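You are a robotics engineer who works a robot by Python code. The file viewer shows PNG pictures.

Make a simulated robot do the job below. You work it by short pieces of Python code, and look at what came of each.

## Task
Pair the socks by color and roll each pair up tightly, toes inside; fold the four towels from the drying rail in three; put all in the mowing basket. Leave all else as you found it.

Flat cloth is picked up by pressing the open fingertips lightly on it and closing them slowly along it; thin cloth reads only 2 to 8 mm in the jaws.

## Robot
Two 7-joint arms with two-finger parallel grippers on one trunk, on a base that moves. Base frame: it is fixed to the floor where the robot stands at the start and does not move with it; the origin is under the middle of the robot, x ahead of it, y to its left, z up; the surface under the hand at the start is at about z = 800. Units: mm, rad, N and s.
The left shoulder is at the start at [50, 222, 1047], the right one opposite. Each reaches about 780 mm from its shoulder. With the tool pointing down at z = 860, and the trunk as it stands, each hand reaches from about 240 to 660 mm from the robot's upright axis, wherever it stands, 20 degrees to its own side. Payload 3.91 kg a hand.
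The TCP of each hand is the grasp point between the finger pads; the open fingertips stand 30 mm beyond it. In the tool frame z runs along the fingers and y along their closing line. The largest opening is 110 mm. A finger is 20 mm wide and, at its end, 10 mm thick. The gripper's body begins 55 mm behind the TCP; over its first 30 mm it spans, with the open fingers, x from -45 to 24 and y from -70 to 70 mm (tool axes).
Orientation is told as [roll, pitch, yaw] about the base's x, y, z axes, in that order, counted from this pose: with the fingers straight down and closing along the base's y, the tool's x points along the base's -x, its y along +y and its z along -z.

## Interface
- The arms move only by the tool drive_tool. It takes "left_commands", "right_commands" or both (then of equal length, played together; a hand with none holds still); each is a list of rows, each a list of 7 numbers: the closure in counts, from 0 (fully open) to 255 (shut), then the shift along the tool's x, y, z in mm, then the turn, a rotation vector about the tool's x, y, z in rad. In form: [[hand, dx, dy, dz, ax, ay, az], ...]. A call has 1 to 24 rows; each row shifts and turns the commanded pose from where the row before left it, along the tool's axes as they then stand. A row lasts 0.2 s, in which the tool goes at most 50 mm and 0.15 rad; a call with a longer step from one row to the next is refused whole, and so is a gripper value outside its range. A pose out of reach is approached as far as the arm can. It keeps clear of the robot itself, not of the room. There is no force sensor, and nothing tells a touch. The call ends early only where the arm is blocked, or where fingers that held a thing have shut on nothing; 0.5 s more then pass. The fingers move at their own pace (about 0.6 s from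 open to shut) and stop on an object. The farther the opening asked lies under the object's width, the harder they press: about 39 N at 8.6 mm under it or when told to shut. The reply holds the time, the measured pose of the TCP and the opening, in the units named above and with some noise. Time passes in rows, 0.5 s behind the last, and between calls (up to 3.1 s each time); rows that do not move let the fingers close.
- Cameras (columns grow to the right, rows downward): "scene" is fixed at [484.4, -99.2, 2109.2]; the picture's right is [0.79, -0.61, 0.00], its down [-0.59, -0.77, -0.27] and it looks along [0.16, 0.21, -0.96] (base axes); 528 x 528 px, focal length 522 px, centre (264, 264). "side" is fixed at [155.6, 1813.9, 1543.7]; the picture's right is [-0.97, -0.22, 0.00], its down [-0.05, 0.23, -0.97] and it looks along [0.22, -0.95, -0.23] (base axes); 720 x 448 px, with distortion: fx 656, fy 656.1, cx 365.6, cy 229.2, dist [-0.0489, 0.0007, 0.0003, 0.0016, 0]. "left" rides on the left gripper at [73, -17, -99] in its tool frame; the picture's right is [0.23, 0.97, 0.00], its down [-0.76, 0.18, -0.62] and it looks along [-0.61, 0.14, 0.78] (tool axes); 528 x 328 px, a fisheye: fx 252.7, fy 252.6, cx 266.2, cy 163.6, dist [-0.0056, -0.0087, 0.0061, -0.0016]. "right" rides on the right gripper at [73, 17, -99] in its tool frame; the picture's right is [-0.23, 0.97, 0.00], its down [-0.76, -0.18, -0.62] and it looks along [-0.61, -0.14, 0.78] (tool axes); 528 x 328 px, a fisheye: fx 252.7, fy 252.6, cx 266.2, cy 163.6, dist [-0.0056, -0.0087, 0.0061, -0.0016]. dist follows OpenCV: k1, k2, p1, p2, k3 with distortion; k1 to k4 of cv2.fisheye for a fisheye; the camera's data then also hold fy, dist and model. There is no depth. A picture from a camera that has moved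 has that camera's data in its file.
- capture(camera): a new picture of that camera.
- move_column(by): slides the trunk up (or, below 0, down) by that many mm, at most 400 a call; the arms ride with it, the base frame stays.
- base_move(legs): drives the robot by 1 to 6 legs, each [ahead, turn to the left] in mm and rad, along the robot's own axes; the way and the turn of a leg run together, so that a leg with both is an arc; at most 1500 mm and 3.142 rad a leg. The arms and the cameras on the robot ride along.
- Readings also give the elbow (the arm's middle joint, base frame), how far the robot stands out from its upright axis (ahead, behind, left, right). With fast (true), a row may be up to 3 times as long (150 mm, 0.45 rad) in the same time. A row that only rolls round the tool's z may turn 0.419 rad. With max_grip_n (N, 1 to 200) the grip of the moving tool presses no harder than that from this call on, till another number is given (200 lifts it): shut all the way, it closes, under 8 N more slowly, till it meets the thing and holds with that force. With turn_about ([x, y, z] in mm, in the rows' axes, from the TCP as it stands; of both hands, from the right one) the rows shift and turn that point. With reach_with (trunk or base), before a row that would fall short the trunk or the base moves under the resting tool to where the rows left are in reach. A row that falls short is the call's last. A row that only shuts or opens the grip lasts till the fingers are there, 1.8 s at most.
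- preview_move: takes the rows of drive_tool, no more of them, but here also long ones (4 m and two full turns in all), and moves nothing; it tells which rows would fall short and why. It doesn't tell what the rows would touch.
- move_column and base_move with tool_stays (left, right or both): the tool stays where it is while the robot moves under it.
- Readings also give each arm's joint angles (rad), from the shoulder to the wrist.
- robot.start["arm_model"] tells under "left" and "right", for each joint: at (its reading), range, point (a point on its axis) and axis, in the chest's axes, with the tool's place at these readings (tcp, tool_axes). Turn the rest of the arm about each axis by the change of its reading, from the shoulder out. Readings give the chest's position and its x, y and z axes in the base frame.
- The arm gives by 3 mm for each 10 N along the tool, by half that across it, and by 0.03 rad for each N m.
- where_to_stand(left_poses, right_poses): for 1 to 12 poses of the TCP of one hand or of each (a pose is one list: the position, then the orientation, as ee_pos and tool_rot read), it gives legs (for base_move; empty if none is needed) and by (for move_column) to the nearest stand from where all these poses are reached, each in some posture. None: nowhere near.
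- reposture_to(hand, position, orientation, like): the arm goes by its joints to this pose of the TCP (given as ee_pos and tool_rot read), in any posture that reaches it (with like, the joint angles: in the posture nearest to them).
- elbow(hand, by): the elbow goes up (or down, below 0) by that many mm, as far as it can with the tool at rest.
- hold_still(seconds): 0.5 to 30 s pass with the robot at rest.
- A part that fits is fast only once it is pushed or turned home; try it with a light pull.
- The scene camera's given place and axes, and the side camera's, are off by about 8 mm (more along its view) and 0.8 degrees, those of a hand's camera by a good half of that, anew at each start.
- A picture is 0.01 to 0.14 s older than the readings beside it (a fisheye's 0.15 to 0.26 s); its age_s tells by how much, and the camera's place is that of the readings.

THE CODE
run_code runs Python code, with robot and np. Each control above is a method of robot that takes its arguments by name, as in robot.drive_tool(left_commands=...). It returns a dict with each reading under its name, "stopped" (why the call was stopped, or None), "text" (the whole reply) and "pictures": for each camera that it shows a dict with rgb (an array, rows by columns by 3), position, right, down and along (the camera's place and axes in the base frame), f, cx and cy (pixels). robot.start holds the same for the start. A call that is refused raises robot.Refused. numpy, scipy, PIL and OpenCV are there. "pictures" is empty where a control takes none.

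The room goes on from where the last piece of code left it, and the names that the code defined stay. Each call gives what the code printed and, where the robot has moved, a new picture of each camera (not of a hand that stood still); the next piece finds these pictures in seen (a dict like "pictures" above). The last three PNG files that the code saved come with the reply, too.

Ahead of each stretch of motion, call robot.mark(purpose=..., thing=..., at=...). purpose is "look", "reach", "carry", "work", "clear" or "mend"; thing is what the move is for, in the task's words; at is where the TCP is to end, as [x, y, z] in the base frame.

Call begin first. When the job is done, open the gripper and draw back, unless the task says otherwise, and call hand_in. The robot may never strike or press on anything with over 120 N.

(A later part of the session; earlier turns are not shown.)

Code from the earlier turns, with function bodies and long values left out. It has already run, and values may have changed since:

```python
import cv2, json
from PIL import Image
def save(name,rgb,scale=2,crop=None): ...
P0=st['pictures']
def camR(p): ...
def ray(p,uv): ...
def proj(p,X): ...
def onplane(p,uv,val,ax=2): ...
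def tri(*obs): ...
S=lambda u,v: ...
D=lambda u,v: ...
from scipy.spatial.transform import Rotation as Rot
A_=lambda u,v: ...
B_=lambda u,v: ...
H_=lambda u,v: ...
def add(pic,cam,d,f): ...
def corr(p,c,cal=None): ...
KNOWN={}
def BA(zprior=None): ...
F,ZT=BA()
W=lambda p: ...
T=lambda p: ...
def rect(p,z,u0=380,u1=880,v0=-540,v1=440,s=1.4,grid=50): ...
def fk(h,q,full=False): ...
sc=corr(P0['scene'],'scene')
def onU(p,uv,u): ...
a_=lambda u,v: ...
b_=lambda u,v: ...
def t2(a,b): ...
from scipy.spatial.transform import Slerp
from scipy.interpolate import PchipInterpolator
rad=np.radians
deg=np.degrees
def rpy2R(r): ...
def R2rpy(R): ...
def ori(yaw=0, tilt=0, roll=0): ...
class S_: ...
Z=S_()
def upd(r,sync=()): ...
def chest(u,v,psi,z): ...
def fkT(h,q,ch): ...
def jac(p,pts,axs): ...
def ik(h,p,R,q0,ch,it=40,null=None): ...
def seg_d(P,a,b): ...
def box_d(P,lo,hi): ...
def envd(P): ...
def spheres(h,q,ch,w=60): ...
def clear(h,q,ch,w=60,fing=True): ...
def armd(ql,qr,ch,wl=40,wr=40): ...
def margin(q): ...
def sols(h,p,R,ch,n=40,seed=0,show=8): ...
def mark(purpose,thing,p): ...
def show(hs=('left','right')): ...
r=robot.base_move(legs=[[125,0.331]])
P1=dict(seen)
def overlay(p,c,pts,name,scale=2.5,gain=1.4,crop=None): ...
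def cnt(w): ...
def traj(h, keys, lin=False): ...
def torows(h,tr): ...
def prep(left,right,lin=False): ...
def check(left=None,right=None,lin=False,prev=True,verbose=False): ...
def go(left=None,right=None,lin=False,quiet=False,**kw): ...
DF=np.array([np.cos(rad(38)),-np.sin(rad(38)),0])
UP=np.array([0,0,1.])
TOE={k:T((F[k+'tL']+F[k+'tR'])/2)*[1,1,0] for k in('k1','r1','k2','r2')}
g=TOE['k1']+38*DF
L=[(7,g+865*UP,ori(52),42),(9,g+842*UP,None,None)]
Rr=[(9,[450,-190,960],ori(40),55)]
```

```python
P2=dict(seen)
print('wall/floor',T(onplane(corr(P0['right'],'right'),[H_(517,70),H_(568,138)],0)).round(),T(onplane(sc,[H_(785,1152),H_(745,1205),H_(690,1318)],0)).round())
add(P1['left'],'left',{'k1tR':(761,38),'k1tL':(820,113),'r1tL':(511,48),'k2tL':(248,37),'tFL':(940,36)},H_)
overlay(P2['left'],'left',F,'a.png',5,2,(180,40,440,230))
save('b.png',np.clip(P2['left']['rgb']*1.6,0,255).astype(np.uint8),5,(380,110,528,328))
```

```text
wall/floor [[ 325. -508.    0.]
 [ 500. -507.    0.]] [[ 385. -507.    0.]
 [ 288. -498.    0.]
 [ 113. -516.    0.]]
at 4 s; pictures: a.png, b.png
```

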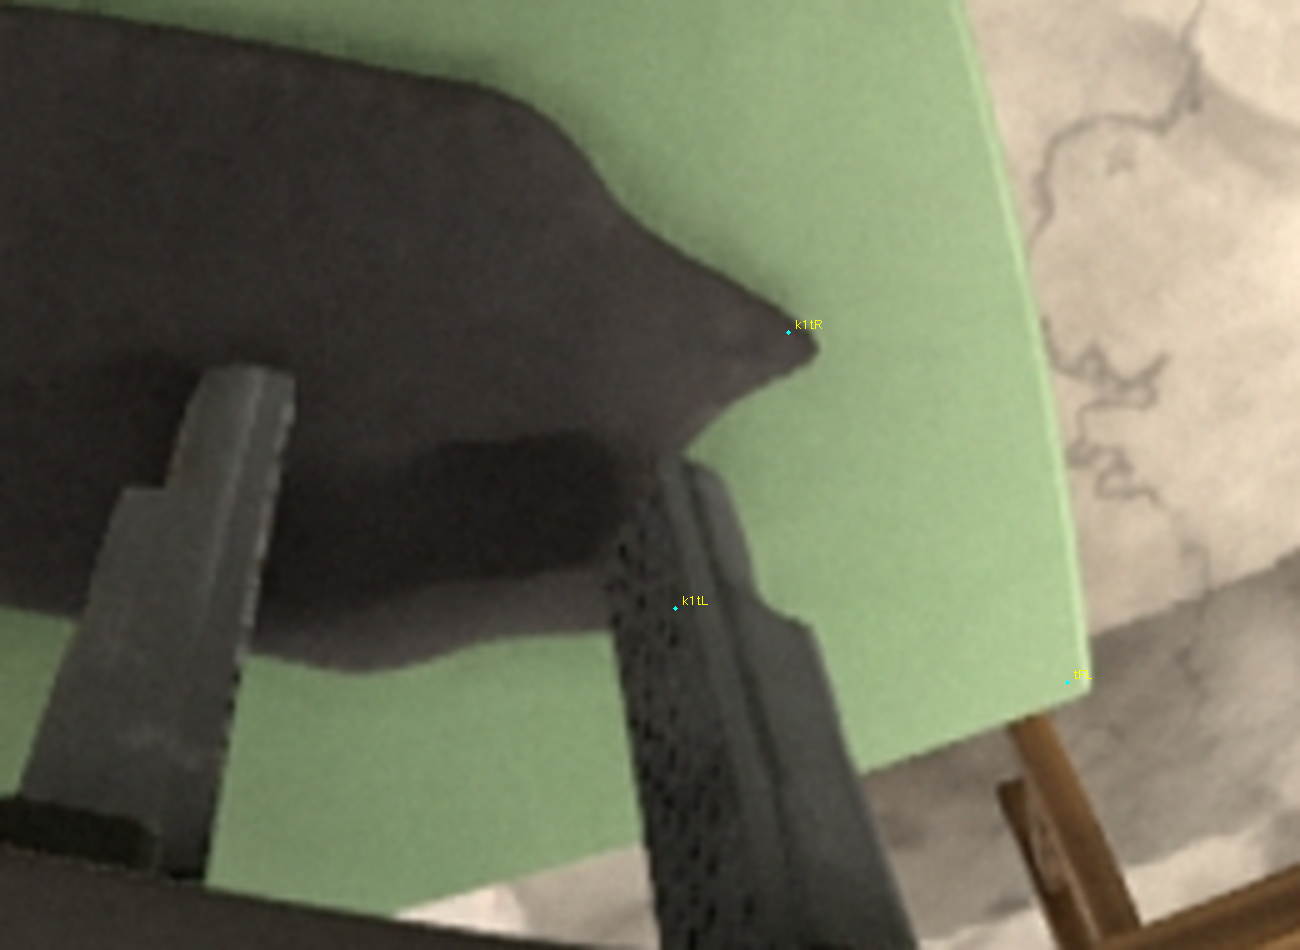

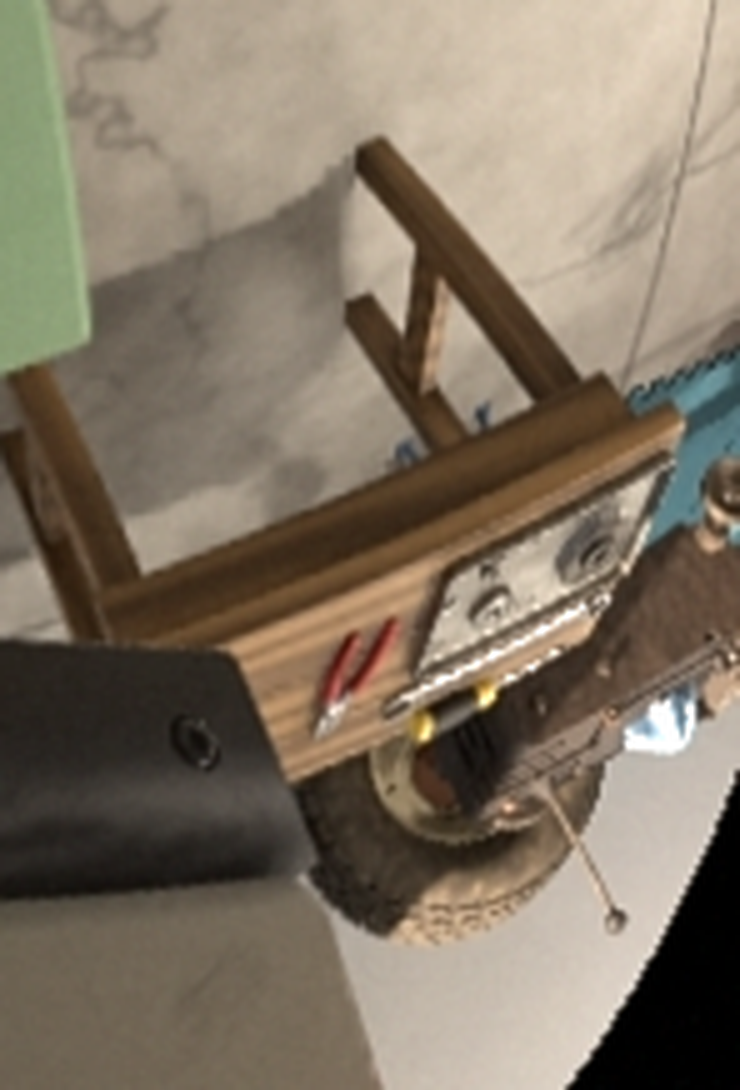

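```python
f5=lambda u,v:(u/5+180-.5,v/5+40-.5)
add(P2['left'],'left',{'k1tR':(820,349),'tFL':(1092,691)},f5)
def toolpt(h,loc): return W(Z.p[h]+Z.R[h]@np.array(loc,float))
KNOWN.update({'x_f1':toolpt('left',[10,-21.1,30]),'x_f2':toolpt('left',[10,21.1,30]),'x_f3':toolpt('left',[-10,21.1,30])})
print((proj(corr(P2['left'],'left'),list(KNOWN.values()))+.5-[180,40])*5)
add(P2['left'],'left',{'x_f1':(294,372),'x_f2':(655,455),'x_f3':(605,560)},f5)
F,ZT=BA()
for k in('k1tL','k1tR','k2tL','k2tR','r2tL','r2tR','tFL','tBL','tFR','x_railL','x_railR'): print(k,T(F[k]).round(1))
print((proj(corr(P2['left'],'left'),list(KNOWN.values()))+.5-[180,40])*5)
```

```text
[[295.19068595 350.92200691]
 [645.66658703 425.50676982]
 [595.88560582 557.97306755]]
ztab 799.1 +- 2.1 th 4.7 rms 0.58
scene [-1.   2.8 -4.2] [-0.34  0.27  0.68]
side [-1.4 -0.1  2.3] [-0.47 -0.16  0.54]
left [-2.7 -3.5 -5.9] [-0.16  0.04  0.11]
right [ 1.3 -0.5 -3.2] [-0.06  0.16  0.21]
k1tL [465.4 369.5 803.7]
k1tR [438.4 333.4 803.8]
k2tL [465.4  76.4 803.7]
k2tR [437.9  41.2 803.8]
r2tL [466.  -69.4 803.5]
r2tR [ 438.2 -105.2  803.4]
tFL [407.8 416.3 799.2]
tBL [854.7 414.3 798.9]
tFR [ 409.  -497.9  799. ]
x_railL [ 675.6  396.3 1188.7]
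x_railR [ 675.6 -478.4 1189.4]
[[306.43949828 373.75621161]
 [649.90411565 446.32001859]
 [600.62000779 575.230459  ]]
at 4 s; pictures: none, as the robot has not moved
```

```python
TOE={k:T((F[k+'tL']+F[k+'tR'])/2)*[1,1,0] for k in('k1','r1','k2','r2')}
g=TOE['k1']+40*DF
mark('reach','black sock',g+830*UP)
go([(2,g+830.5*UP,None,None)])
pa=robot.capture(camera='left')['pictures']['left']
if Z.p['left'][2]-Z.cp['left'][2]<0.8:
    go([(1,g+828.5*UP,None,None)])
go([(6,None,None,0),(7,None,None,0)],lin=True)
save('a.png',np.clip(pa['rgb']*2,0,255).astype(np.uint8),4,(130,20,430,230))
pb=robot.capture(camera='left')['pictures']['left']
save('b.png',np.clip(pb['rgb']*2,0,255).astype(np.uint8),4,(130,20,430,230))
```

```text
!! ["left joints allow a turn about the tool's z of: [4.538, -1.745]"]
left p [484.  327.1 832.4] err [0.6 0.3 1.9] [ 0.004 -0.006  0.002] w 41.8 q [-0.53  2.03  0.22  2.08  1.76 -1.08  1.56] elb [ 266.  464. 1155.]
chest [ 124.5  -21.6 1047.5] psi -0.8 t 4.9 stopped None
!! ["left joints allow a turn about the tool's z of: [4.538, -1.745]"]
left p [483.9 326.9 832.5] err [0.5 0.1 2. ] [ 0.002 -0.008  0.002] w 3.0 q [-0.52  2.03  0.21  2.08  1.76 -1.08  1.56] elb [ 265.  465. 1154.]
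chest [ 124.6  -21.6 1047.4] psi -0.8 t 7.3 stopped None
at 7 s; pictures: scene, left, side, a.png, b.png
```

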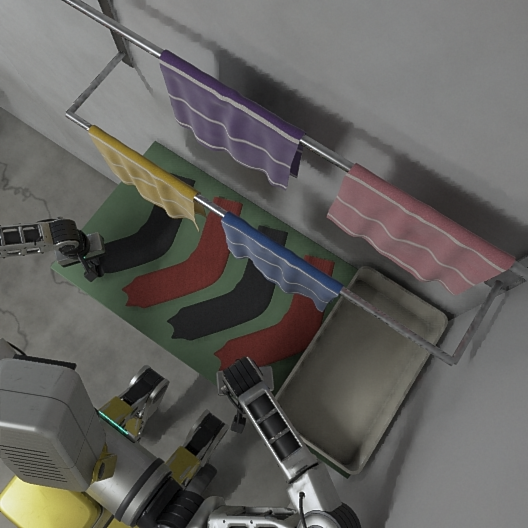

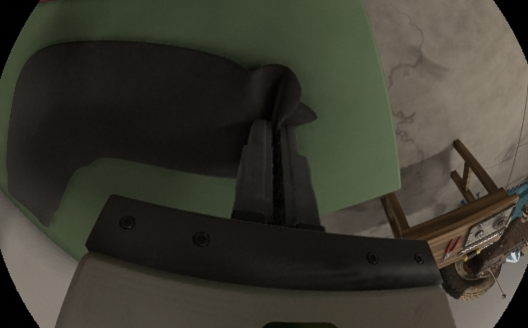

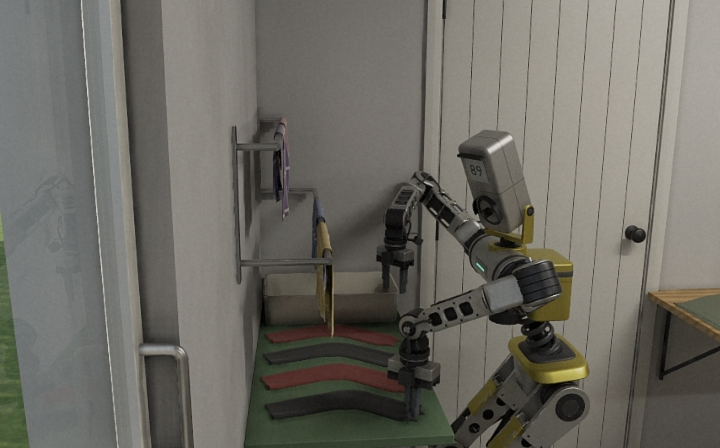

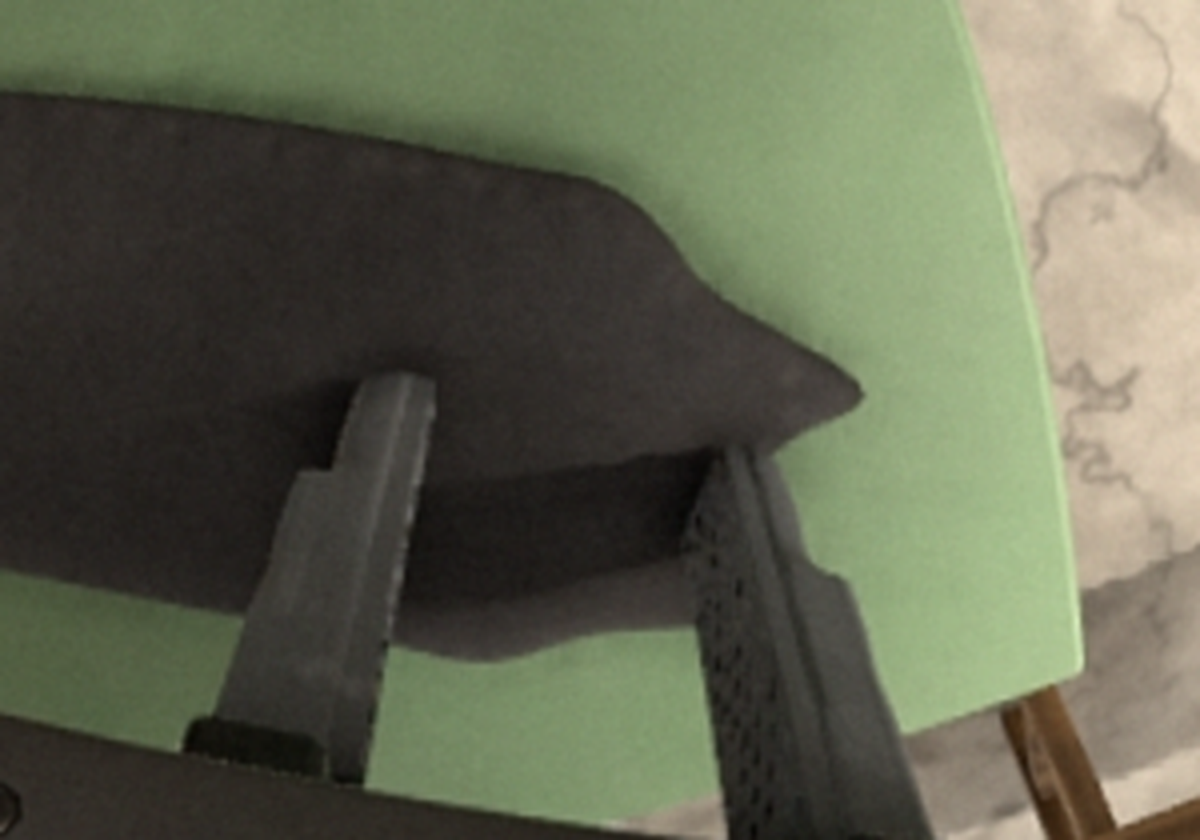

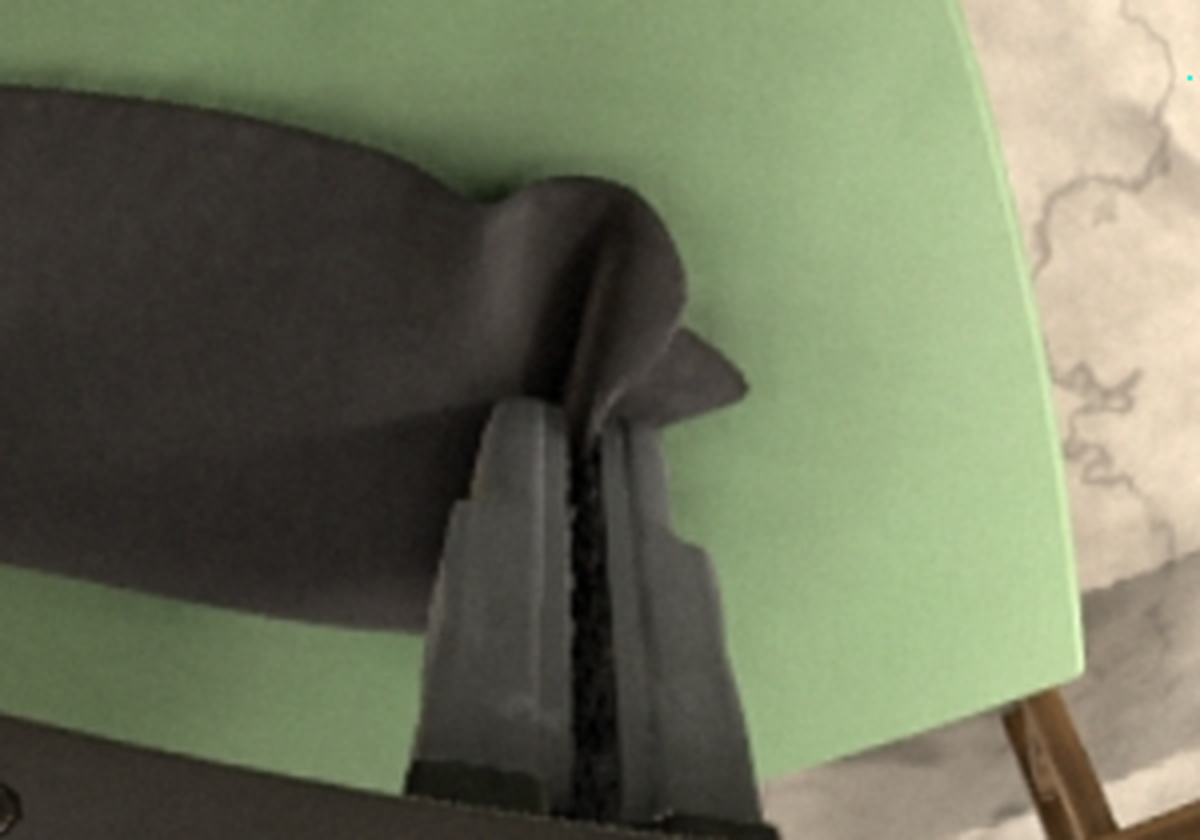

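```python
ZTAB=800
def ok(left=None,right=None,lin=False,wall=25):
    check(left,right,lin)
    trs,n=prep(left,right,lin); q=dict(Z.q)
    for i in range(n):
        for h in trs:
            P,R,w=trs[h][i]; q[h],e=ik(h,P,R,q[h],Z.chest,15); c=clear(h,q[h],Z.chest,w)
            if c['rwall']<wall and c['rwall']<clear(h,Z.q[h],Z.chest,w)['rwall']-2 or c['rail']<8 or c['wall']<8 or c['urail']<8 or c['basket']<2 or e>3: raise RuntimeError('check %s row %d %s %s'%(h,i+1,e,c))
L=[(2,[492,320,870],None,0),(7,[545,200,1030],None,0),(13,[585,-10,1080],None,0)]
ok(L); mark('carry','black sock',[585,-10,1080]); go(L)
def views(*spec,gain=1.6):
    for i,(c,crop,s) in enumerate(spec):
        p=robot.capture(camera=c)['pictures'][c]; PIC[c]=p
        save('abc'[i]+'.png',np.clip(p['rgb']*gain,0,255).astype(np.uint8),s,crop)
PIC={}
views(('side',(240,150,480,448),4),('scene',(40,130,380,420),3.5))
```

```text
left n 13 step 49 mm 0.000 rad ikerr 222.2 marg 0.03 q [-1.08  2.54  1.64  1.38  1.94 -1.71  2.24] elb [ 405.  350. 1169.] {'table': (18, 1), 'rail': (-5, 13), 'yellow': (-15, 13)}
arm-arm 196
left hand would fall short: row 10, 11, 12, 13 (row 10: joint 2 at its end (1 is at the shoulder); short by 12.0 mm and 0.0 rad; another posture of the arm reaches the last pose; with reach_with the robot looks for a place from which the rows are in reach)
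Traceback (most recent call last):
  File "code14", line 11, in <module>
    ok(L); mark('carry','black sock',[585,-10,1080]); go(L)
    ~~^^^
  File "code14", line 9, in ok
    if c['rwall']<wall and c['rwall']<clear(h,Z.q[h],Z.chest,w)['rwall']-2 or c['rail']<8 or c['wall']<8 or c['urail']<8 or c['basket']<2 or e>3: raise RuntimeError('check %s row %d %s %s'%(h,i+1,e,c))
                                                                                                                                                  ^^^^^^^^^^^^^^^^^^^^^^^^^^^^^^^^^^^^^^^^^^^^^^^^^^^^^^^
RuntimeError: check left row 10 32.99916441198993 {'table': 239.85325824821552, 'wall': 214.01315309260997, 'rwall': 544.1153324184082, 'rail': 26.677274966414807, 'urail': 202.49059002141252, 'basket': 402.7155094051022, 'yellow': 14.013153092609969, 'blue': 91.11981923165212, 'purple': 125.90809390505976, 'pink': 290.02666020781555}
at 7 s; pictures: scene, side
```

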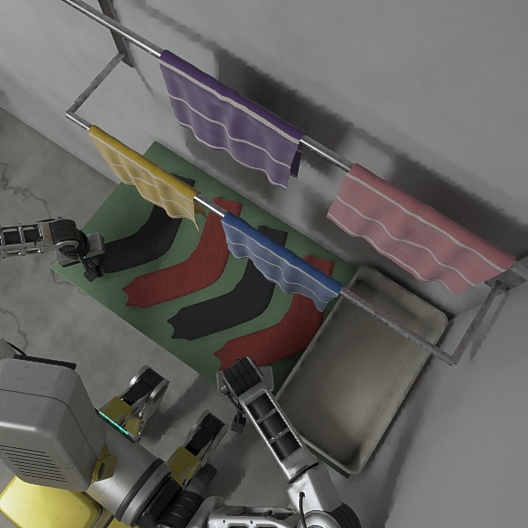

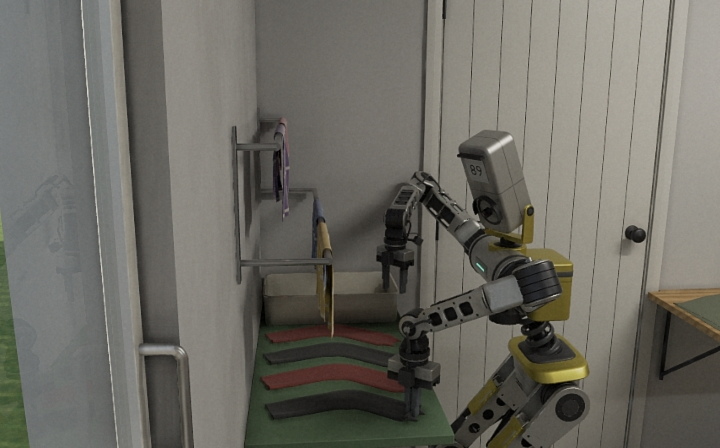

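```python
def jpath(h,qa,qb,ch=None,n=11,w=10):
    ch=ch or Z.chest
    for t in np.linspace(0,1,n):
        q=qa+(qb-qa)*t; p,R,pts,_=fkT(h,q,ch); c=clear(h,q,ch,w); k=min(c,key=c.get)
        print('%.1f'%t,p.round(),'z',R[:,2].round(2),'y',R[:,1].round(2),'elb',pts[3].round(),k,round(c[k]))
q1,e=ik('left',np.array([470,320,930.]),ori(52),Z.q['left'],Z.chest); print(q1.round(2),e)
o=sols('left',[520,60,990],ori(52),Z.chest,50)
for tgt in ([500,60,960],):
  for seed in ([1.5,.6,-1.4,1.8,1.6,-1.7,2.0],[2.0,.5,-1.9,1.8,2.0,-1.4,2.0]):
    q2,e=ik('left',np.array(tgt,float),ori(52),seed,Z.chest); print(q2.round(2),e); jpath('left',q1,q2)
g2=TOE['k2']+(40+12)*DF
for tilt in(0,20,35):
    Rt=ori(-128,tilt,0)@Rot.from_euler('z',np.pi).as_matrix()
    print(tilt,Rt[:,2].round(2),Rt[:,1].round(2))
    check([(2,[492,320,870],None,0),(7,[540,190,980],Rt,0),(13,[560,10,980],None,0),(18,g2+845*UP,None,0)])
```

```text
[-0.2   2.02  0.22  2.11  1.96 -1.36  1.51] 0.011727840220876702
left [ 2.24  0.49 -1.94  1.81  2.14 -1.43  2.09] m0.58 elbow [ 397.  319. 1211.] yellow 71
left [ 2.19  0.5  -1.88  1.81 -1.05  1.47 -1.02] m0.54 elbow [ 403.  323. 1199.] yellow 71
left [ 1.89  0.53 -1.51  1.81 -1.25  1.72 -0.91] m0.29 elbow [ 432.  331. 1132.] yellow 71
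left [ 1.83  0.53 -1.44  1.81  1.86 -1.76  2.25] m0.24 elbow [ 436.  330. 1119.] yellow 71
left [ 2.69  0.14 -2.55  1.81  2.73 -1.05  1.64] m0.02 elbow [ 322.  228. 1307.] yellow 71
[ 1.65  0.54 -1.31  1.93  1.75 -1.83  2.34] 0.000422760487286461
0.0 [470. 320. 930.] z [-0. -0. -1.] y [-0.79  0.62  0.  ] elb [ 227.  466. 1174.] table 100
0.1 [464. 336. 925.] z [ 0.02 -0.1  -0.99] y [-0.88  0.47 -0.07] elb [ 203.  483. 1136.] table 94
0.2 [463. 335. 914.] z [ 0.03 -0.21 -0.98] y [-0.93  0.36 -0.11] elb [ 194.  494. 1094.] table 82
0.3 [467. 318. 902.] z [ 0.03 -0.31 -0.95] y [-0.95  0.29 -0.12] elb [ 201.  497. 1051.] table 71
0.4 [477. 289. 894.] z [ 0.01 -0.39 -0.92] y [-0.96  0.27 -0.12] elb [ 224.  493. 1014.] table 63
0.5 [489. 251. 894.] z [-0.03 -0.44 -0.89] y [-0.95  0.29 -0.11] elb [258. 481. 988.] table 63
0.6 [499. 207. 900.] z [-0.08 -0.45 -0.89] y [-0.93  0.35 -0.09] elb [300. 462. 975.] table 70
0.7 [505. 163. 913.] z [-0.12 -0.41 -0.9 ] y [-0.9   0.43 -0.08] elb [345. 437. 978.] yellow 72
0.8 [506. 121. 928.] z [-0.13 -0.31 -0.94] y [-0.86  0.51 -0.05] elb [387. 406. 997.] yellow 70
0.9 [503.  86. 944.] z [-0.09 -0.17 -0.98] y [-0.82  0.58 -0.03] elb [ 421.  371. 1030.] yellow 76
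1.0 [500.  60. 960.] z [-0. -0. -1.] y [-0.79  0.62  0.  ] elb [ 443.  333. 1074.] yellow 90
[ 2.13  0.53 -1.87  1.93  2.03 -1.42  2.21] 2.5055390281021923e-05
0.0 [470. 320. 930.] z [-0. -0. -1.] y [-0.79  0.62  0.  ] elb [ 227.  466. 1174.] table 100
0.1 [465. 332. 924.] z [ 0.04 -0.14 -0.99] y [-0.88  0.46 -0.1 ] elb [ 199.  484. 1136.] table 93
0.2 [468. 323. 914.] z [ 0.07 -0.29 -0.95] y [-0.92  0.34 -0.17] elb [ 190.  495. 1092.] table 82
0.3 [477. 295. 905.] z [ 0.07 -0.43 -0.9 ] y [-0.94  0.27 -0.21] elb [ 202.  497. 1050.] table 74
0.4 [490. 253. 904.] z [ 0.05 -0.54 -0.84] y [-0.94  0.27 -0.22] elb [ 231.  492. 1018.] table 73
0.5 [500. 203. 911.] z [-0.01 -0.6  -0.8 ] y [-0.92  0.32 -0.22] elb [ 272.  479. 1002.] table 81
0.6 [504. 152. 923.] z [-0.09 -0.59 -0.8 ] y [-0.89  0.41 -0.21] elb [ 319.  459. 1005.] yellow 76
0.7 [501. 107. 936.] z [-0.14 -0.53 -0.84] y [-0.84  0.51 -0.18] elb [ 362.  434. 1029.] yellow 73
0.8 [496.  74. 945.] z [-0.15 -0.4  -0.91] y [-0.8   0.59 -0.12] elb [ 395.  403. 1071.] yellow 78
0.9 [494.  58. 952.] z [-0.1  -0.22 -0.97] y [-0.77  0.63 -0.06] elb [ 411.  369. 1125.] yellow 84
1.0 [500.  60. 960.] z [-0. -0. -1.] y [-0.79  0.62  0.  ] elb [ 408.  331. 1185.] yellow 90
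0 [ 0.  0. -1.] [-0.79  0.62  0.  ]
left n 18 step 45 mm 0.000 rad ikerr 71.2 marg 0.02 q [-1.13  2.53  1.1   2.13  1.77 -1.12  2.31] elb [ 413.  353. 1147.] {'table': (20, 1)}
arm-arm 100
left hand would fall short: row 10, 11, 12, 13 (row 10: joint 1, 2 at its end (1 is at the shoulder); short by 10.0 mm and 0.0 rad; another posture of the arm reaches the last pose; with reach_with the robot looks for a place from which the rows are in reach)
20 [-0.21 -0.27 -0.94] [-0.79  0.62  0.  ]
left n 18 step 45 mm 0.070 rad ikerr 47.9 marg 0.02 q [-1.13  2.53  1.    1.99  2.14 -0.94  1.98] elb [ 414.  353. 1145.] {'table': (20, 1), 'yellow': (15, 10)}
arm-arm 111
left hand would fall short: row 11, 12, 13 (row 11: joint 1, 2 at its end (1 is at the shoulder); short by 20.0 mm and 0.0 rad; another posture of the arm reaches the last pose; with reach_with the robot looks for a place from which the rows are in reach)
35 [-0.35 -0.45 -0.82] [-0.79  0.62  0.  ]
left n 18 step 45 mm 0.122 rad ikerr 37.9 marg 0.02 q [-1.13  2.53  0.88  1.89  2.52 -0.88  1.62] elb [ 414.  354. 1144.] {'table': (20, 1), 'rail': (19, 10), 'yellow': (-9, 10)}
arm-arm 135
left hand would fall short: row 11, 12, 13 (row 11: joint 1, 2 at its end (1 is at the shoulder); short by 8.0 mm and 0.0 rad; another posture of the arm reaches the last pose; with reach_with the robot looks for a place from which the rows are in reach)
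at 7 s; pictures: scene, side
```

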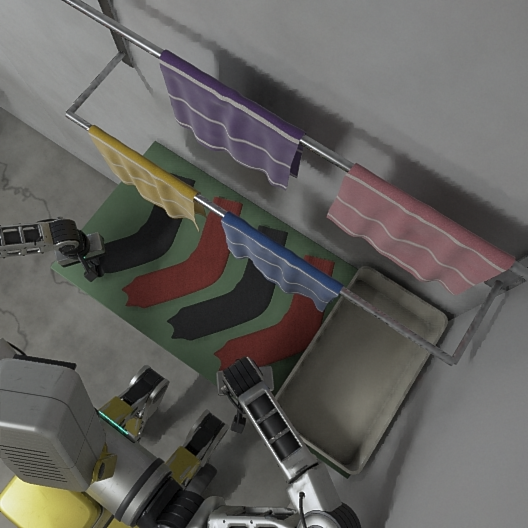

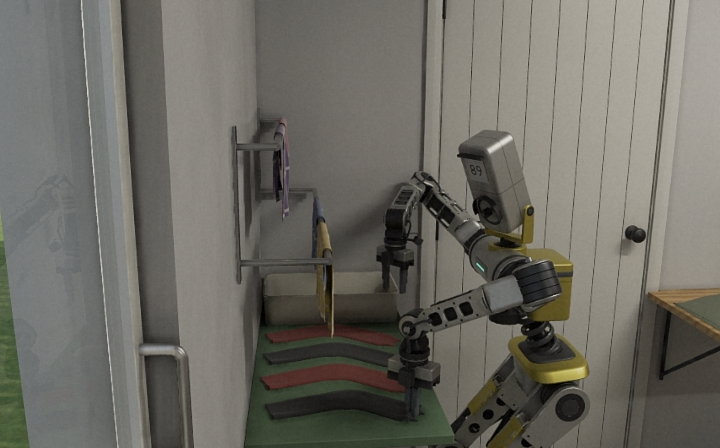

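```python
def repose(h,p,R,like):
    r=robot.reposture_to(hand=h,position=[float(x) for x in W(p)],orientation=[float(x) for x in R2rpy(R)],like=[float(x) for x in like])
    upd(r,(h,)); extra=[l for l in r['text'].split('\n') if not any(l.startswith(s) for s in('time_s','left_','right_','trunk','robot x','stands','chest'))]
    print('miss',(Z.p[h]-p).round(1),Rot.from_matrix(Z.R[h]@R.T).as_rotvec().round(3),extra); show((h,)); return r
def views(*spec,gain=1.6):
    for i,(c,crop,s) in enumerate(spec):
        p=robot.capture(camera=c)['pictures'][c]; PIC[c]=p
        save('abc'[i]+'.png',np.clip(p['rgb']*gain,0,255).astype(np.uint8),s,crop)
PIC={}
L=[(1,[484,326,850],None,0),(5,[490,310,990],None,0)]
q1,e=ik('left',np.array([490,310,990.]),ori(52),Z.q['left'],Z.chest)
pt=np.array([555,0,1020.])
q2,e=ik('left',pt,ori(52),[2.15,.35,-1.8,1.4,2.1,-1.6,2.1],Z.chest); print(q2.round(2),e); jpath('left',q1,q2)
assert min(min(clear('left',q1+(q2-q1)*t,Z.chest,5).values()) for t in np.linspace(0,1,21))>20
ok(L); mark('carry','black sock',pt); go(L)
repose('left',pt,ori(52),q2)
views(('side',(240,150,480,448),4),('scene',(40,130,380,420),3.5))
```

```text
[ 2.13  0.28 -1.78  1.5   2.11 -1.58  2.08] 0.0389221127147155
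0.0 [490. 310. 990.] z [-0. -0. -1.] y [-0.79  0.62  0.  ] elb [ 236.  445. 1207.] yellow 98
0.1 [485. 348. 987.] z [ 0.07 -0.17 -0.98] y [-0.9   0.42 -0.13] elb [ 200.  474. 1163.] yellow 112
0.2 [487. 359. 970.] z [ 0.11 -0.35 -0.93] y [-0.94  0.25 -0.21] elb [ 187.  492. 1109.] yellow 126
0.3 [500. 343. 951.] z [ 0.12 -0.51 -0.85] y [-0.96  0.16 -0.23] elb [ 199.  497. 1056.] yellow 113
0.4 [522. 302. 939.] z [ 0.08 -0.64 -0.76] y [-0.96  0.15 -0.23] elb [ 235.  491. 1014.] yellow 79
0.5 [545. 243. 940.] z [-0.01 -0.71 -0.7 ] y [-0.95  0.22 -0.21] elb [285. 473. 992.] yellow 44
0.6 [559. 176. 954.] z [-0.11 -0.7  -0.7 ] y [-0.92  0.34 -0.19] elb [342. 444. 996.] yellow 19
0.7 [563. 110. 972.] z [-0.2  -0.62 -0.76] y [-0.87  0.47 -0.16] elb [ 392.  406. 1025.] yellow 7
0.8 [558.  55. 989.] z [-0.22 -0.47 -0.86] y [-0.81  0.57 -0.1 ] elb [ 427.  361. 1074.] yellow 10
0.9 [ 553.   18. 1004.] z [-0.15 -0.25 -0.96] y [-0.78  0.63 -0.04] elb [ 440.  312. 1135.] blue 28
1.0 [ 555.   -0. 1020.] z [ 0. -0. -1.] y [-0.79  0.62 -0.  ] elb [ 428.  259. 1198.] blue 33
Traceback (most recent call last):
  File "code16", line 15, in <module>
    assert min(min(clear('left',q1+(q2-q1)*t,Z.chest,5).values()) for t in np.linspace(0,1,21))>20
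           ^^^^^^^^^^^^^^^^^^^^^^^^^^^^^^^^^^^^^^^^^^^^^^^^^^^^^^^^^^^^^^^^^^^^^^^^^^^^^^^^^^^^^^^
AssertionError
at 7 s; pictures: none, as the robot has not moved
```

```python
L=[(1,[483,326,850],None,0),(5,[470,305,990],None,0)]
q1,e=ik('left',np.array([470,305,990.]),ori(52),Z.q['left'],Z.chest)
pt=np.array([540,-5,1010.])
q2,e=ik('left',pt,ori(52),[2.15,.35,-1.8,1.4,2.1,-1.6,2.1],Z.chest); print(q2.round(2),e)
m=min(min(clear('left',q1+(q2-q1)*t,Z.chest,5).values()) for t in np.linspace(0,1,21)); print(m,armd(q2,Z.q['right'],Z.chest)); assert m>20
ok(L); mark('carry','black sock',pt); go(L)
repose('left',pt,ori(52),q2)
views(('side',(240,150,480,448),4),('scene',(40,130,380,420),3.5))
```

```text
[ 2.13  0.28 -1.78  1.57  2.1  -1.54  2.14] 0.00011466805196790803
23.542662991048132 57.950411986034
left n 5 step 45 mm 0.000 rad ikerr 0.0 marg 0.42 q [-0.15  2.1   0.34  2.05  2.11 -1.47  1.5 ] elb [ 223.  452. 1200.] {'table': (20, 1)}
arm-arm 329
every row is in reach
!! ["left joints allow a turn about the tool's z of: [4.538, -1.745]"]
left p [470.4 304.6 989.1] err [ 0.4 -0.4 -0.9] [ 0.001 -0.003  0.002] w 3.0 q [-0.14  2.1   0.34  2.06  2.11 -1.46  1.51] elb [ 223.  452. 1200.]
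chest [ 124.7  -21.5 1047.4] psi -0.8 t 9.5 stopped None
Traceback (most recent call last):
  File "code17", line 8, in <module>
    repose('left',pt,ori(52),q2)
    ~~~~~~^^^^^^^^^^^^^^^^^^^^^^
  File "code16", line 3, in repose
    r=robot.reposture_to(hand=h,position=[float(x) for x in W(p)],orientation=[float(x) for x in R2rpy(R)],like=[float(x) for x in like])
Refused: it found no way there; nothing moved
at 10 s; pictures: scene, left, side
```

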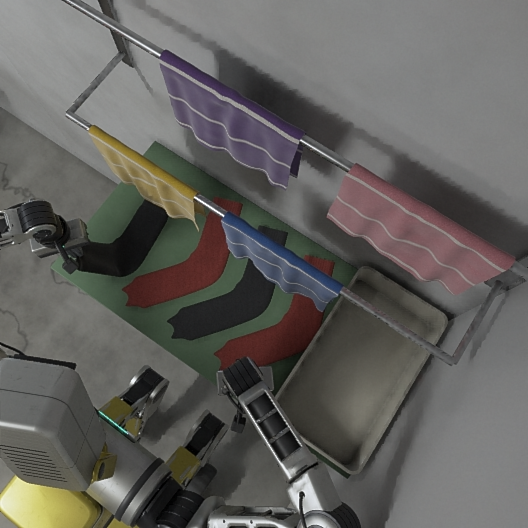

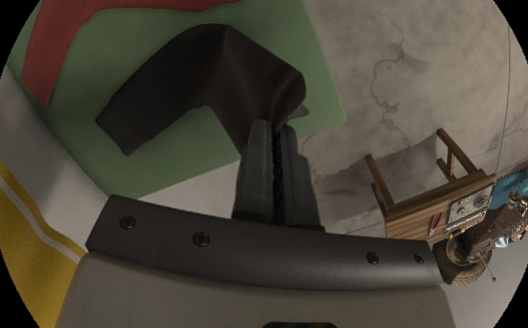

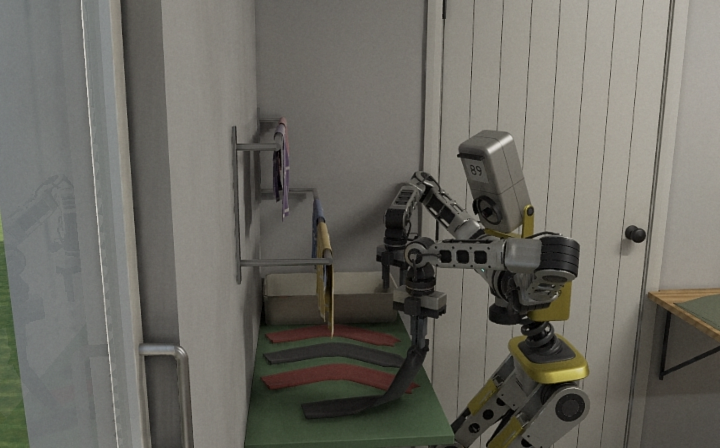

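```python
q1=Z.q['left']
best=[]
for pt in([540,-5,1010],[540,0,975],[540,0,960],[530,40,980],[520,80,1000],[500,150,1000]):
  for seed in([2.15,.35,-1.8,1.4,2.1,-1.6,2.1],[1.8,.35,-1.4,1.6,1.9,-1.8,2.2]):
    pt=np.array(pt,float); q2,e=ik('left',pt,ori(52),seed,Z.chest)
    qs=[q1+(q2-q1)*t for t in np.linspace(0,1,21)]
    zs=[fkT('left',q,Z.chest)[0][2] for q in qs]
    print(pt,q2.round(2),round(e,1),'dip',round(min(zs[0],zs[-1])-min(zs)),'clr',round(min(min(clear('left',q,Z.chest,5).values()) for q in qs)),'arm',round(min(armd(q,Z.q['right'],Z.chest) for q in qs)))
```

```text
[ 540.   -5. 1010.] [ 2.13  0.28 -1.78  1.57  2.1  -1.54  2.14] 0.0 dip 42 clr 24 arm 58
[ 540.   -5. 1010.] [ 1.85  0.29 -1.42  1.57  1.84 -1.8   2.25] 0.0 dip 53 clr 17 arm 58
[540.   0. 975.] [ 2.08  0.31 -1.82  1.63  2.05 -1.47  2.16] 0.0 dip 40 clr 29 arm 53
[540.   0. 975.] [ 1.79  0.33 -1.45  1.63  1.79 -1.74  2.26] 0.0 dip 54 clr 23 arm 53
[540.   0. 960.] [ 2.06  0.31 -1.84  1.65  2.03 -1.44  2.17] 0.0 dip 31 clr 31 arm 49
[540.   0. 960.] [ 1.76  0.33 -1.47  1.65  1.77 -1.72  2.27] 0.0 dip 46 clr 24 arm 49
[530.  40. 980.] [ 2.11  0.44 -1.83  1.75  2.05 -1.48  2.15] 0.0 dip 40 clr 45 arm 79
[530.  40. 980.] [ 1.79  0.46 -1.43  1.75  1.81 -1.76  2.25] 0.0 dip 51 clr 40 arm 79
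[ 520.   80. 1000.] [ 2.16  0.57 -1.82  1.83  2.07 -1.54  2.11] 0.0 dip 39 clr 59 arm 117
[ 520.   80. 1000.] [ 1.82  0.58 -1.4   1.83  1.86 -1.81  2.22] 0.0 dip 47 clr 55 arm 117
[ 500.  150. 1000.] [ 2.21  0.82 -1.84  1.98  2.04 -1.6   2.03] 0.0 dip 36 clr 84 arm 179
[ 500.  150. 1000.] [ 1.81  0.83 -1.36  1.98  1.89 -1.86  2.14] 0.0 dip 38 clr 84 arm 179
at 10 s; pictures: none, as the robot has not moved
```

```python
for pt in([540,0,960],[530,40,955],[520,80,950],[500,150,950]):
    pt=np.array(pt,float); q2,e=ik('left',pt,ori(52),[2.15,.35,-1.8,1.4,2.1,-1.6,2.1],Z.chest)
    try:
        mark('carry','black sock',pt); repose('left',pt,ori(52),q2); print('went',pt,q2.round(2)); break
    except robot.Refused as ex: print(pt,ex)
views(('side',(240,150,480,448),4),('scene',(40,130,380,420),3.5))
```

```text
[540.   0. 960.] it found no way there; nothing moved
[530.  40. 955.] it found no way there; nothing moved
[520.  80. 950.] it found no way there; nothing moved
[500. 150. 950.] it found no way there; nothing moved
at 10 s; pictures: scene, side, a.png, b.png
```

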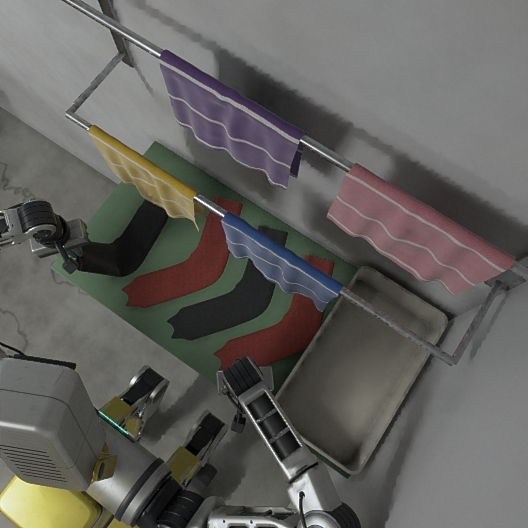

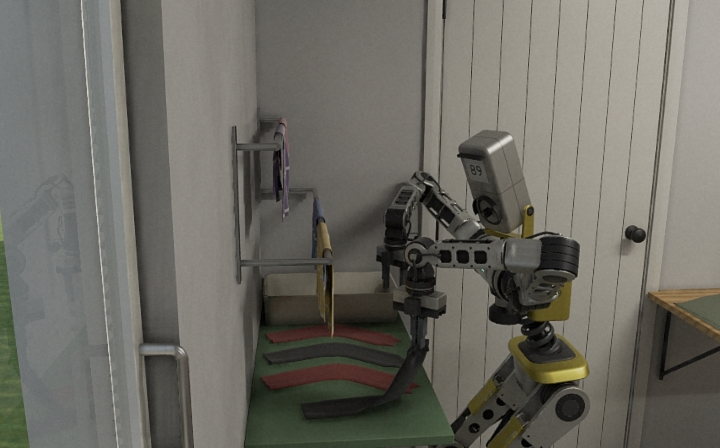

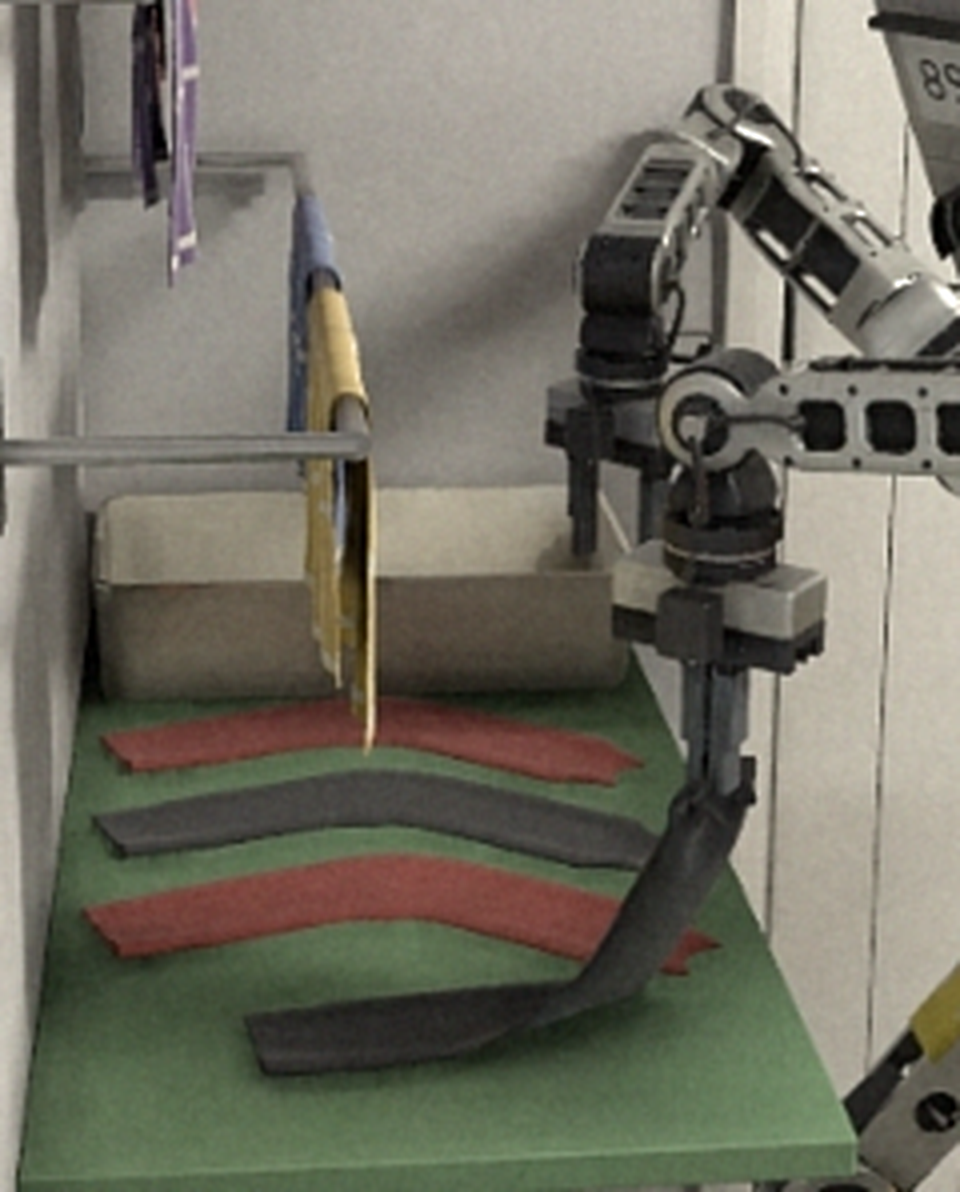

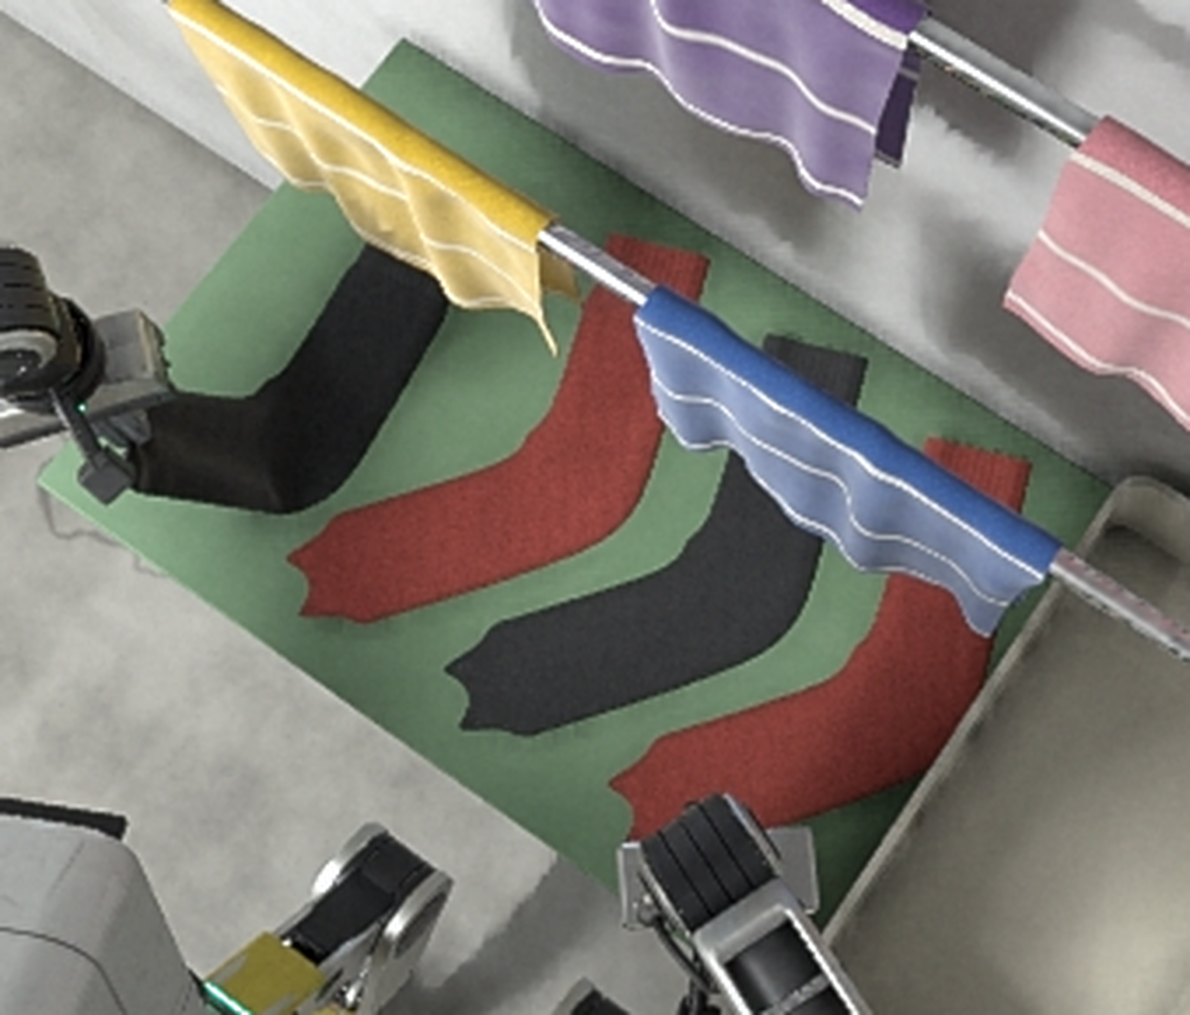

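```python
q1=Z.q['left']; cands=[]
for pt in([540,0,960],[520,80,950],[500,150,950],[470,250,950]):
  for seed in([1.6,.45,-1.3,1.8,1.7,-1.9,2.3],[1.9,.45,-1.6,1.8,1.9,-1.6,2.2],[2.4,.3,-2.2,1.8,2.3,-1.2,2.]):
    pt=np.array(pt,float); q2,e=ik('left',pt,ori(52),seed,Z.chest)
    qs=[q1+(q2-q1)*t for t in np.linspace(0,1,21)]; fs=[fkT('left',q,Z.chest) for q in qs]
    zs=[f[0][2] for f in fs]
    print(pt,q2.round(2),round(e,1),'dip',round(min(zs[0],zs[-1])-min(zs)),'tilt',round(max(deg(np.arccos(-f[1][2,2])) for f in fs)),'dev',round(seg_d(np.array([f[0] for f in fs]),fs[0][0],fs[-1][0]).max()))
g2=TOE['k2']+(40+20+10)*DF
def lean(R,head,a): # lean tool z toward heading by angle a
    return Rot.from_rotvec(rad(a)*np.array([np.sin(rad(head)),-np.cos(rad(head)),0])).as_matrix()@R
for head,a in((-90,45),(-75,45),(-100,40)):
    print(head,a)
    check([(5,[520,170,1000],lean(ori(52),head,a*.8),0),(11,[575,-10,950],lean(ori(52),head,a),0),(16,g2+845*UP,lean(ori(52),-110,35),0)])
```

```text
code20:8: RuntimeWarning: invalid value encountered in arccos
  print(pt,q2.round(2),round(e,1),'dip',round(min(zs[0],zs[-1])-min(zs)),'tilt',round(max(deg(np.arccos(-f[1][2,2])) for f in fs)),'dev',round(seg_d(np.array([f[0] for f in fs]),fs[0][0],fs[-1][0]).max()))
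[540.   0. 960.] [ 1.63  0.31 -1.3   1.65  1.65 -1.85  2.29] 0.0 dip 55 tilt 32 dev 87
[540.   0. 960.] [ 1.89  0.33 -1.63  1.65  1.88 -1.6   2.24] 0.0 dip 39 tilt 39 dev 73
[540.   0. 960.] [ 2.32  0.19 -2.17  1.65  2.33 -1.2   2.  ] 0.0 dip 19 tilt 53 dev 50
[520.  80. 950.] [ 1.58  0.58 -1.27  1.9   1.68 -1.86  2.25] 0.0 dip 38 tilt 26 dev 70
[520.  80. 950.] [ 1.89  0.61 -1.64  1.9   1.86 -1.6   2.2 ] 0.0 dip 27 tilt 32 dev 59
[520.  80. 950.] [ 2.4   0.43 -2.27  1.9   2.25 -1.16  1.97] 0.0 dip 11 tilt 46 dev 44
[500. 150. 950.] [ 1.55  0.83 -1.22  2.05  1.72 -1.88  2.16] 0.0 dip 28 tilt 20 dev 60
[500. 150. 950.] [ 1.91  0.86 -1.64  2.05  1.85 -1.64  2.11] 0.0 dip 23 tilt 25 dev 53
[500. 150. 950.] [ 2.5   0.66 -2.37  2.05  2.17 -1.2   1.9 ] 0.0 dip 14 tilt 40 dev 49
[470. 250. 950.] [ 1.51  1.2  -1.15  2.16  1.76 -1.88  1.91] 0.0 dip 14 tilt 12 dev 62
[470. 250. 950.] [ 1.93  1.23 -1.63  2.16  1.83 -1.73  1.87] 0.0 dip 17 tilt 16 dev 63
[470. 250. 950.] [ 2.54  1.12 -2.34  2.16  1.96 -1.49  1.79] 0.0 dip 22 tilt 25 dev 58
-90 45
left n 16 step 42 mm 0.126 rad ikerr 13.1 marg 0.02 q [-1.13  2.55  0.87  1.92  2.46 -0.69  1.62] elb [ 416.  351. 1144.] {'table': (21, 16), 'yellow': (19, 10), 'blue': (24, 11)}
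arm-arm 128
left hand would fall short: row 14 (row 14: joint 1, 2 at its end (1 is at the shoulder); short by 26.0 mm and 0.07 rad; another posture of the arm reaches the last pose; with reach_with the robot looks for a place from which the rows are in reach)
-75 45
left n 16 step 42 mm 0.126 rad ikerr 13.3 marg 0.02 q [-1.13  2.55  0.87  1.92  2.47 -0.68  1.61] elb [ 415.  351. 1145.] {'table': (22, 16)}
arm-arm 120
left hand would fall short: row 15 (row 15: joint 1, 2 at its end (1 is at the shoulder); short by 10.0 mm and 0.035 rad; another posture of the arm reaches the last pose; with reach_with the robot looks for a place from which the rows are in reach)
-100 40
left n 16 step 42 mm 0.112 rad ikerr 21.9 marg 0.02 q [-1.13  2.54  0.88  1.93  2.45 -0.69  1.62] elb [ 415.  354. 1144.] {'table': (22, 16), 'yellow': (13, 9), 'blue': (28, 10)}
arm-arm 129
left hand would fall short: row 11, 12 (row 11: joint 1, 2 at its end (1 is at the shoulder); short by 14.0 mm and 0.017 rad; another posture of the arm reaches the last pose; with reach_with the robot looks for a place from which the rows are in reach)
at 10 s; pictures: scene, side
```

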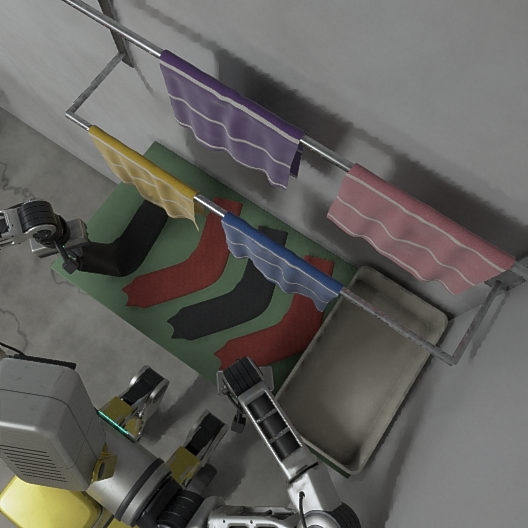

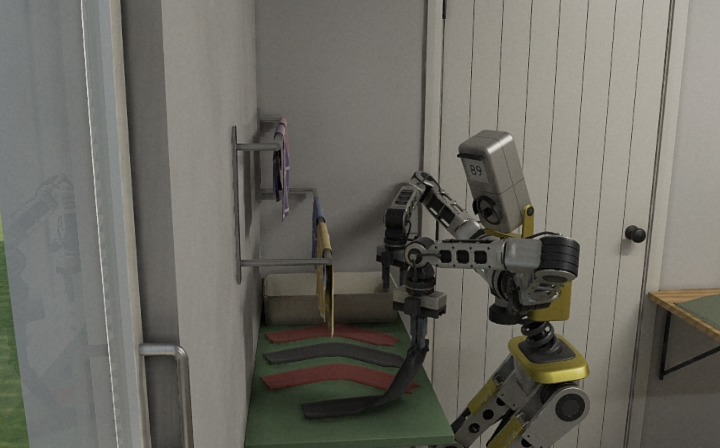

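```python
for pt,seed in(([520,80,950],[1.58,.58,-1.27,1.9,1.68,-1.86,2.25]),([500,150,950],[1.55,.83,-1.22,2.05,1.72,-1.88,2.16]),([480,230,960],[1.7,1.1,-1.3,2.1,1.8,-1.8,1.9])):
    pt=np.array(pt,float); q2,e=ik('left',pt,ori(52),seed,Z.chest)
    try:
        mark('carry','black sock',pt); repose('left',pt,ori(52),q2); print('went',pt,q2.round(2)); break
    except robot.Refused as ex: print(pt,ex)
```

```text
[520.  80. 950.] it found no way there; nothing moved
[500. 150. 950.] it found no way there; nothing moved
[480. 230. 960.] it found no way there; nothing moved
at 10 s; pictures: scene, side
```

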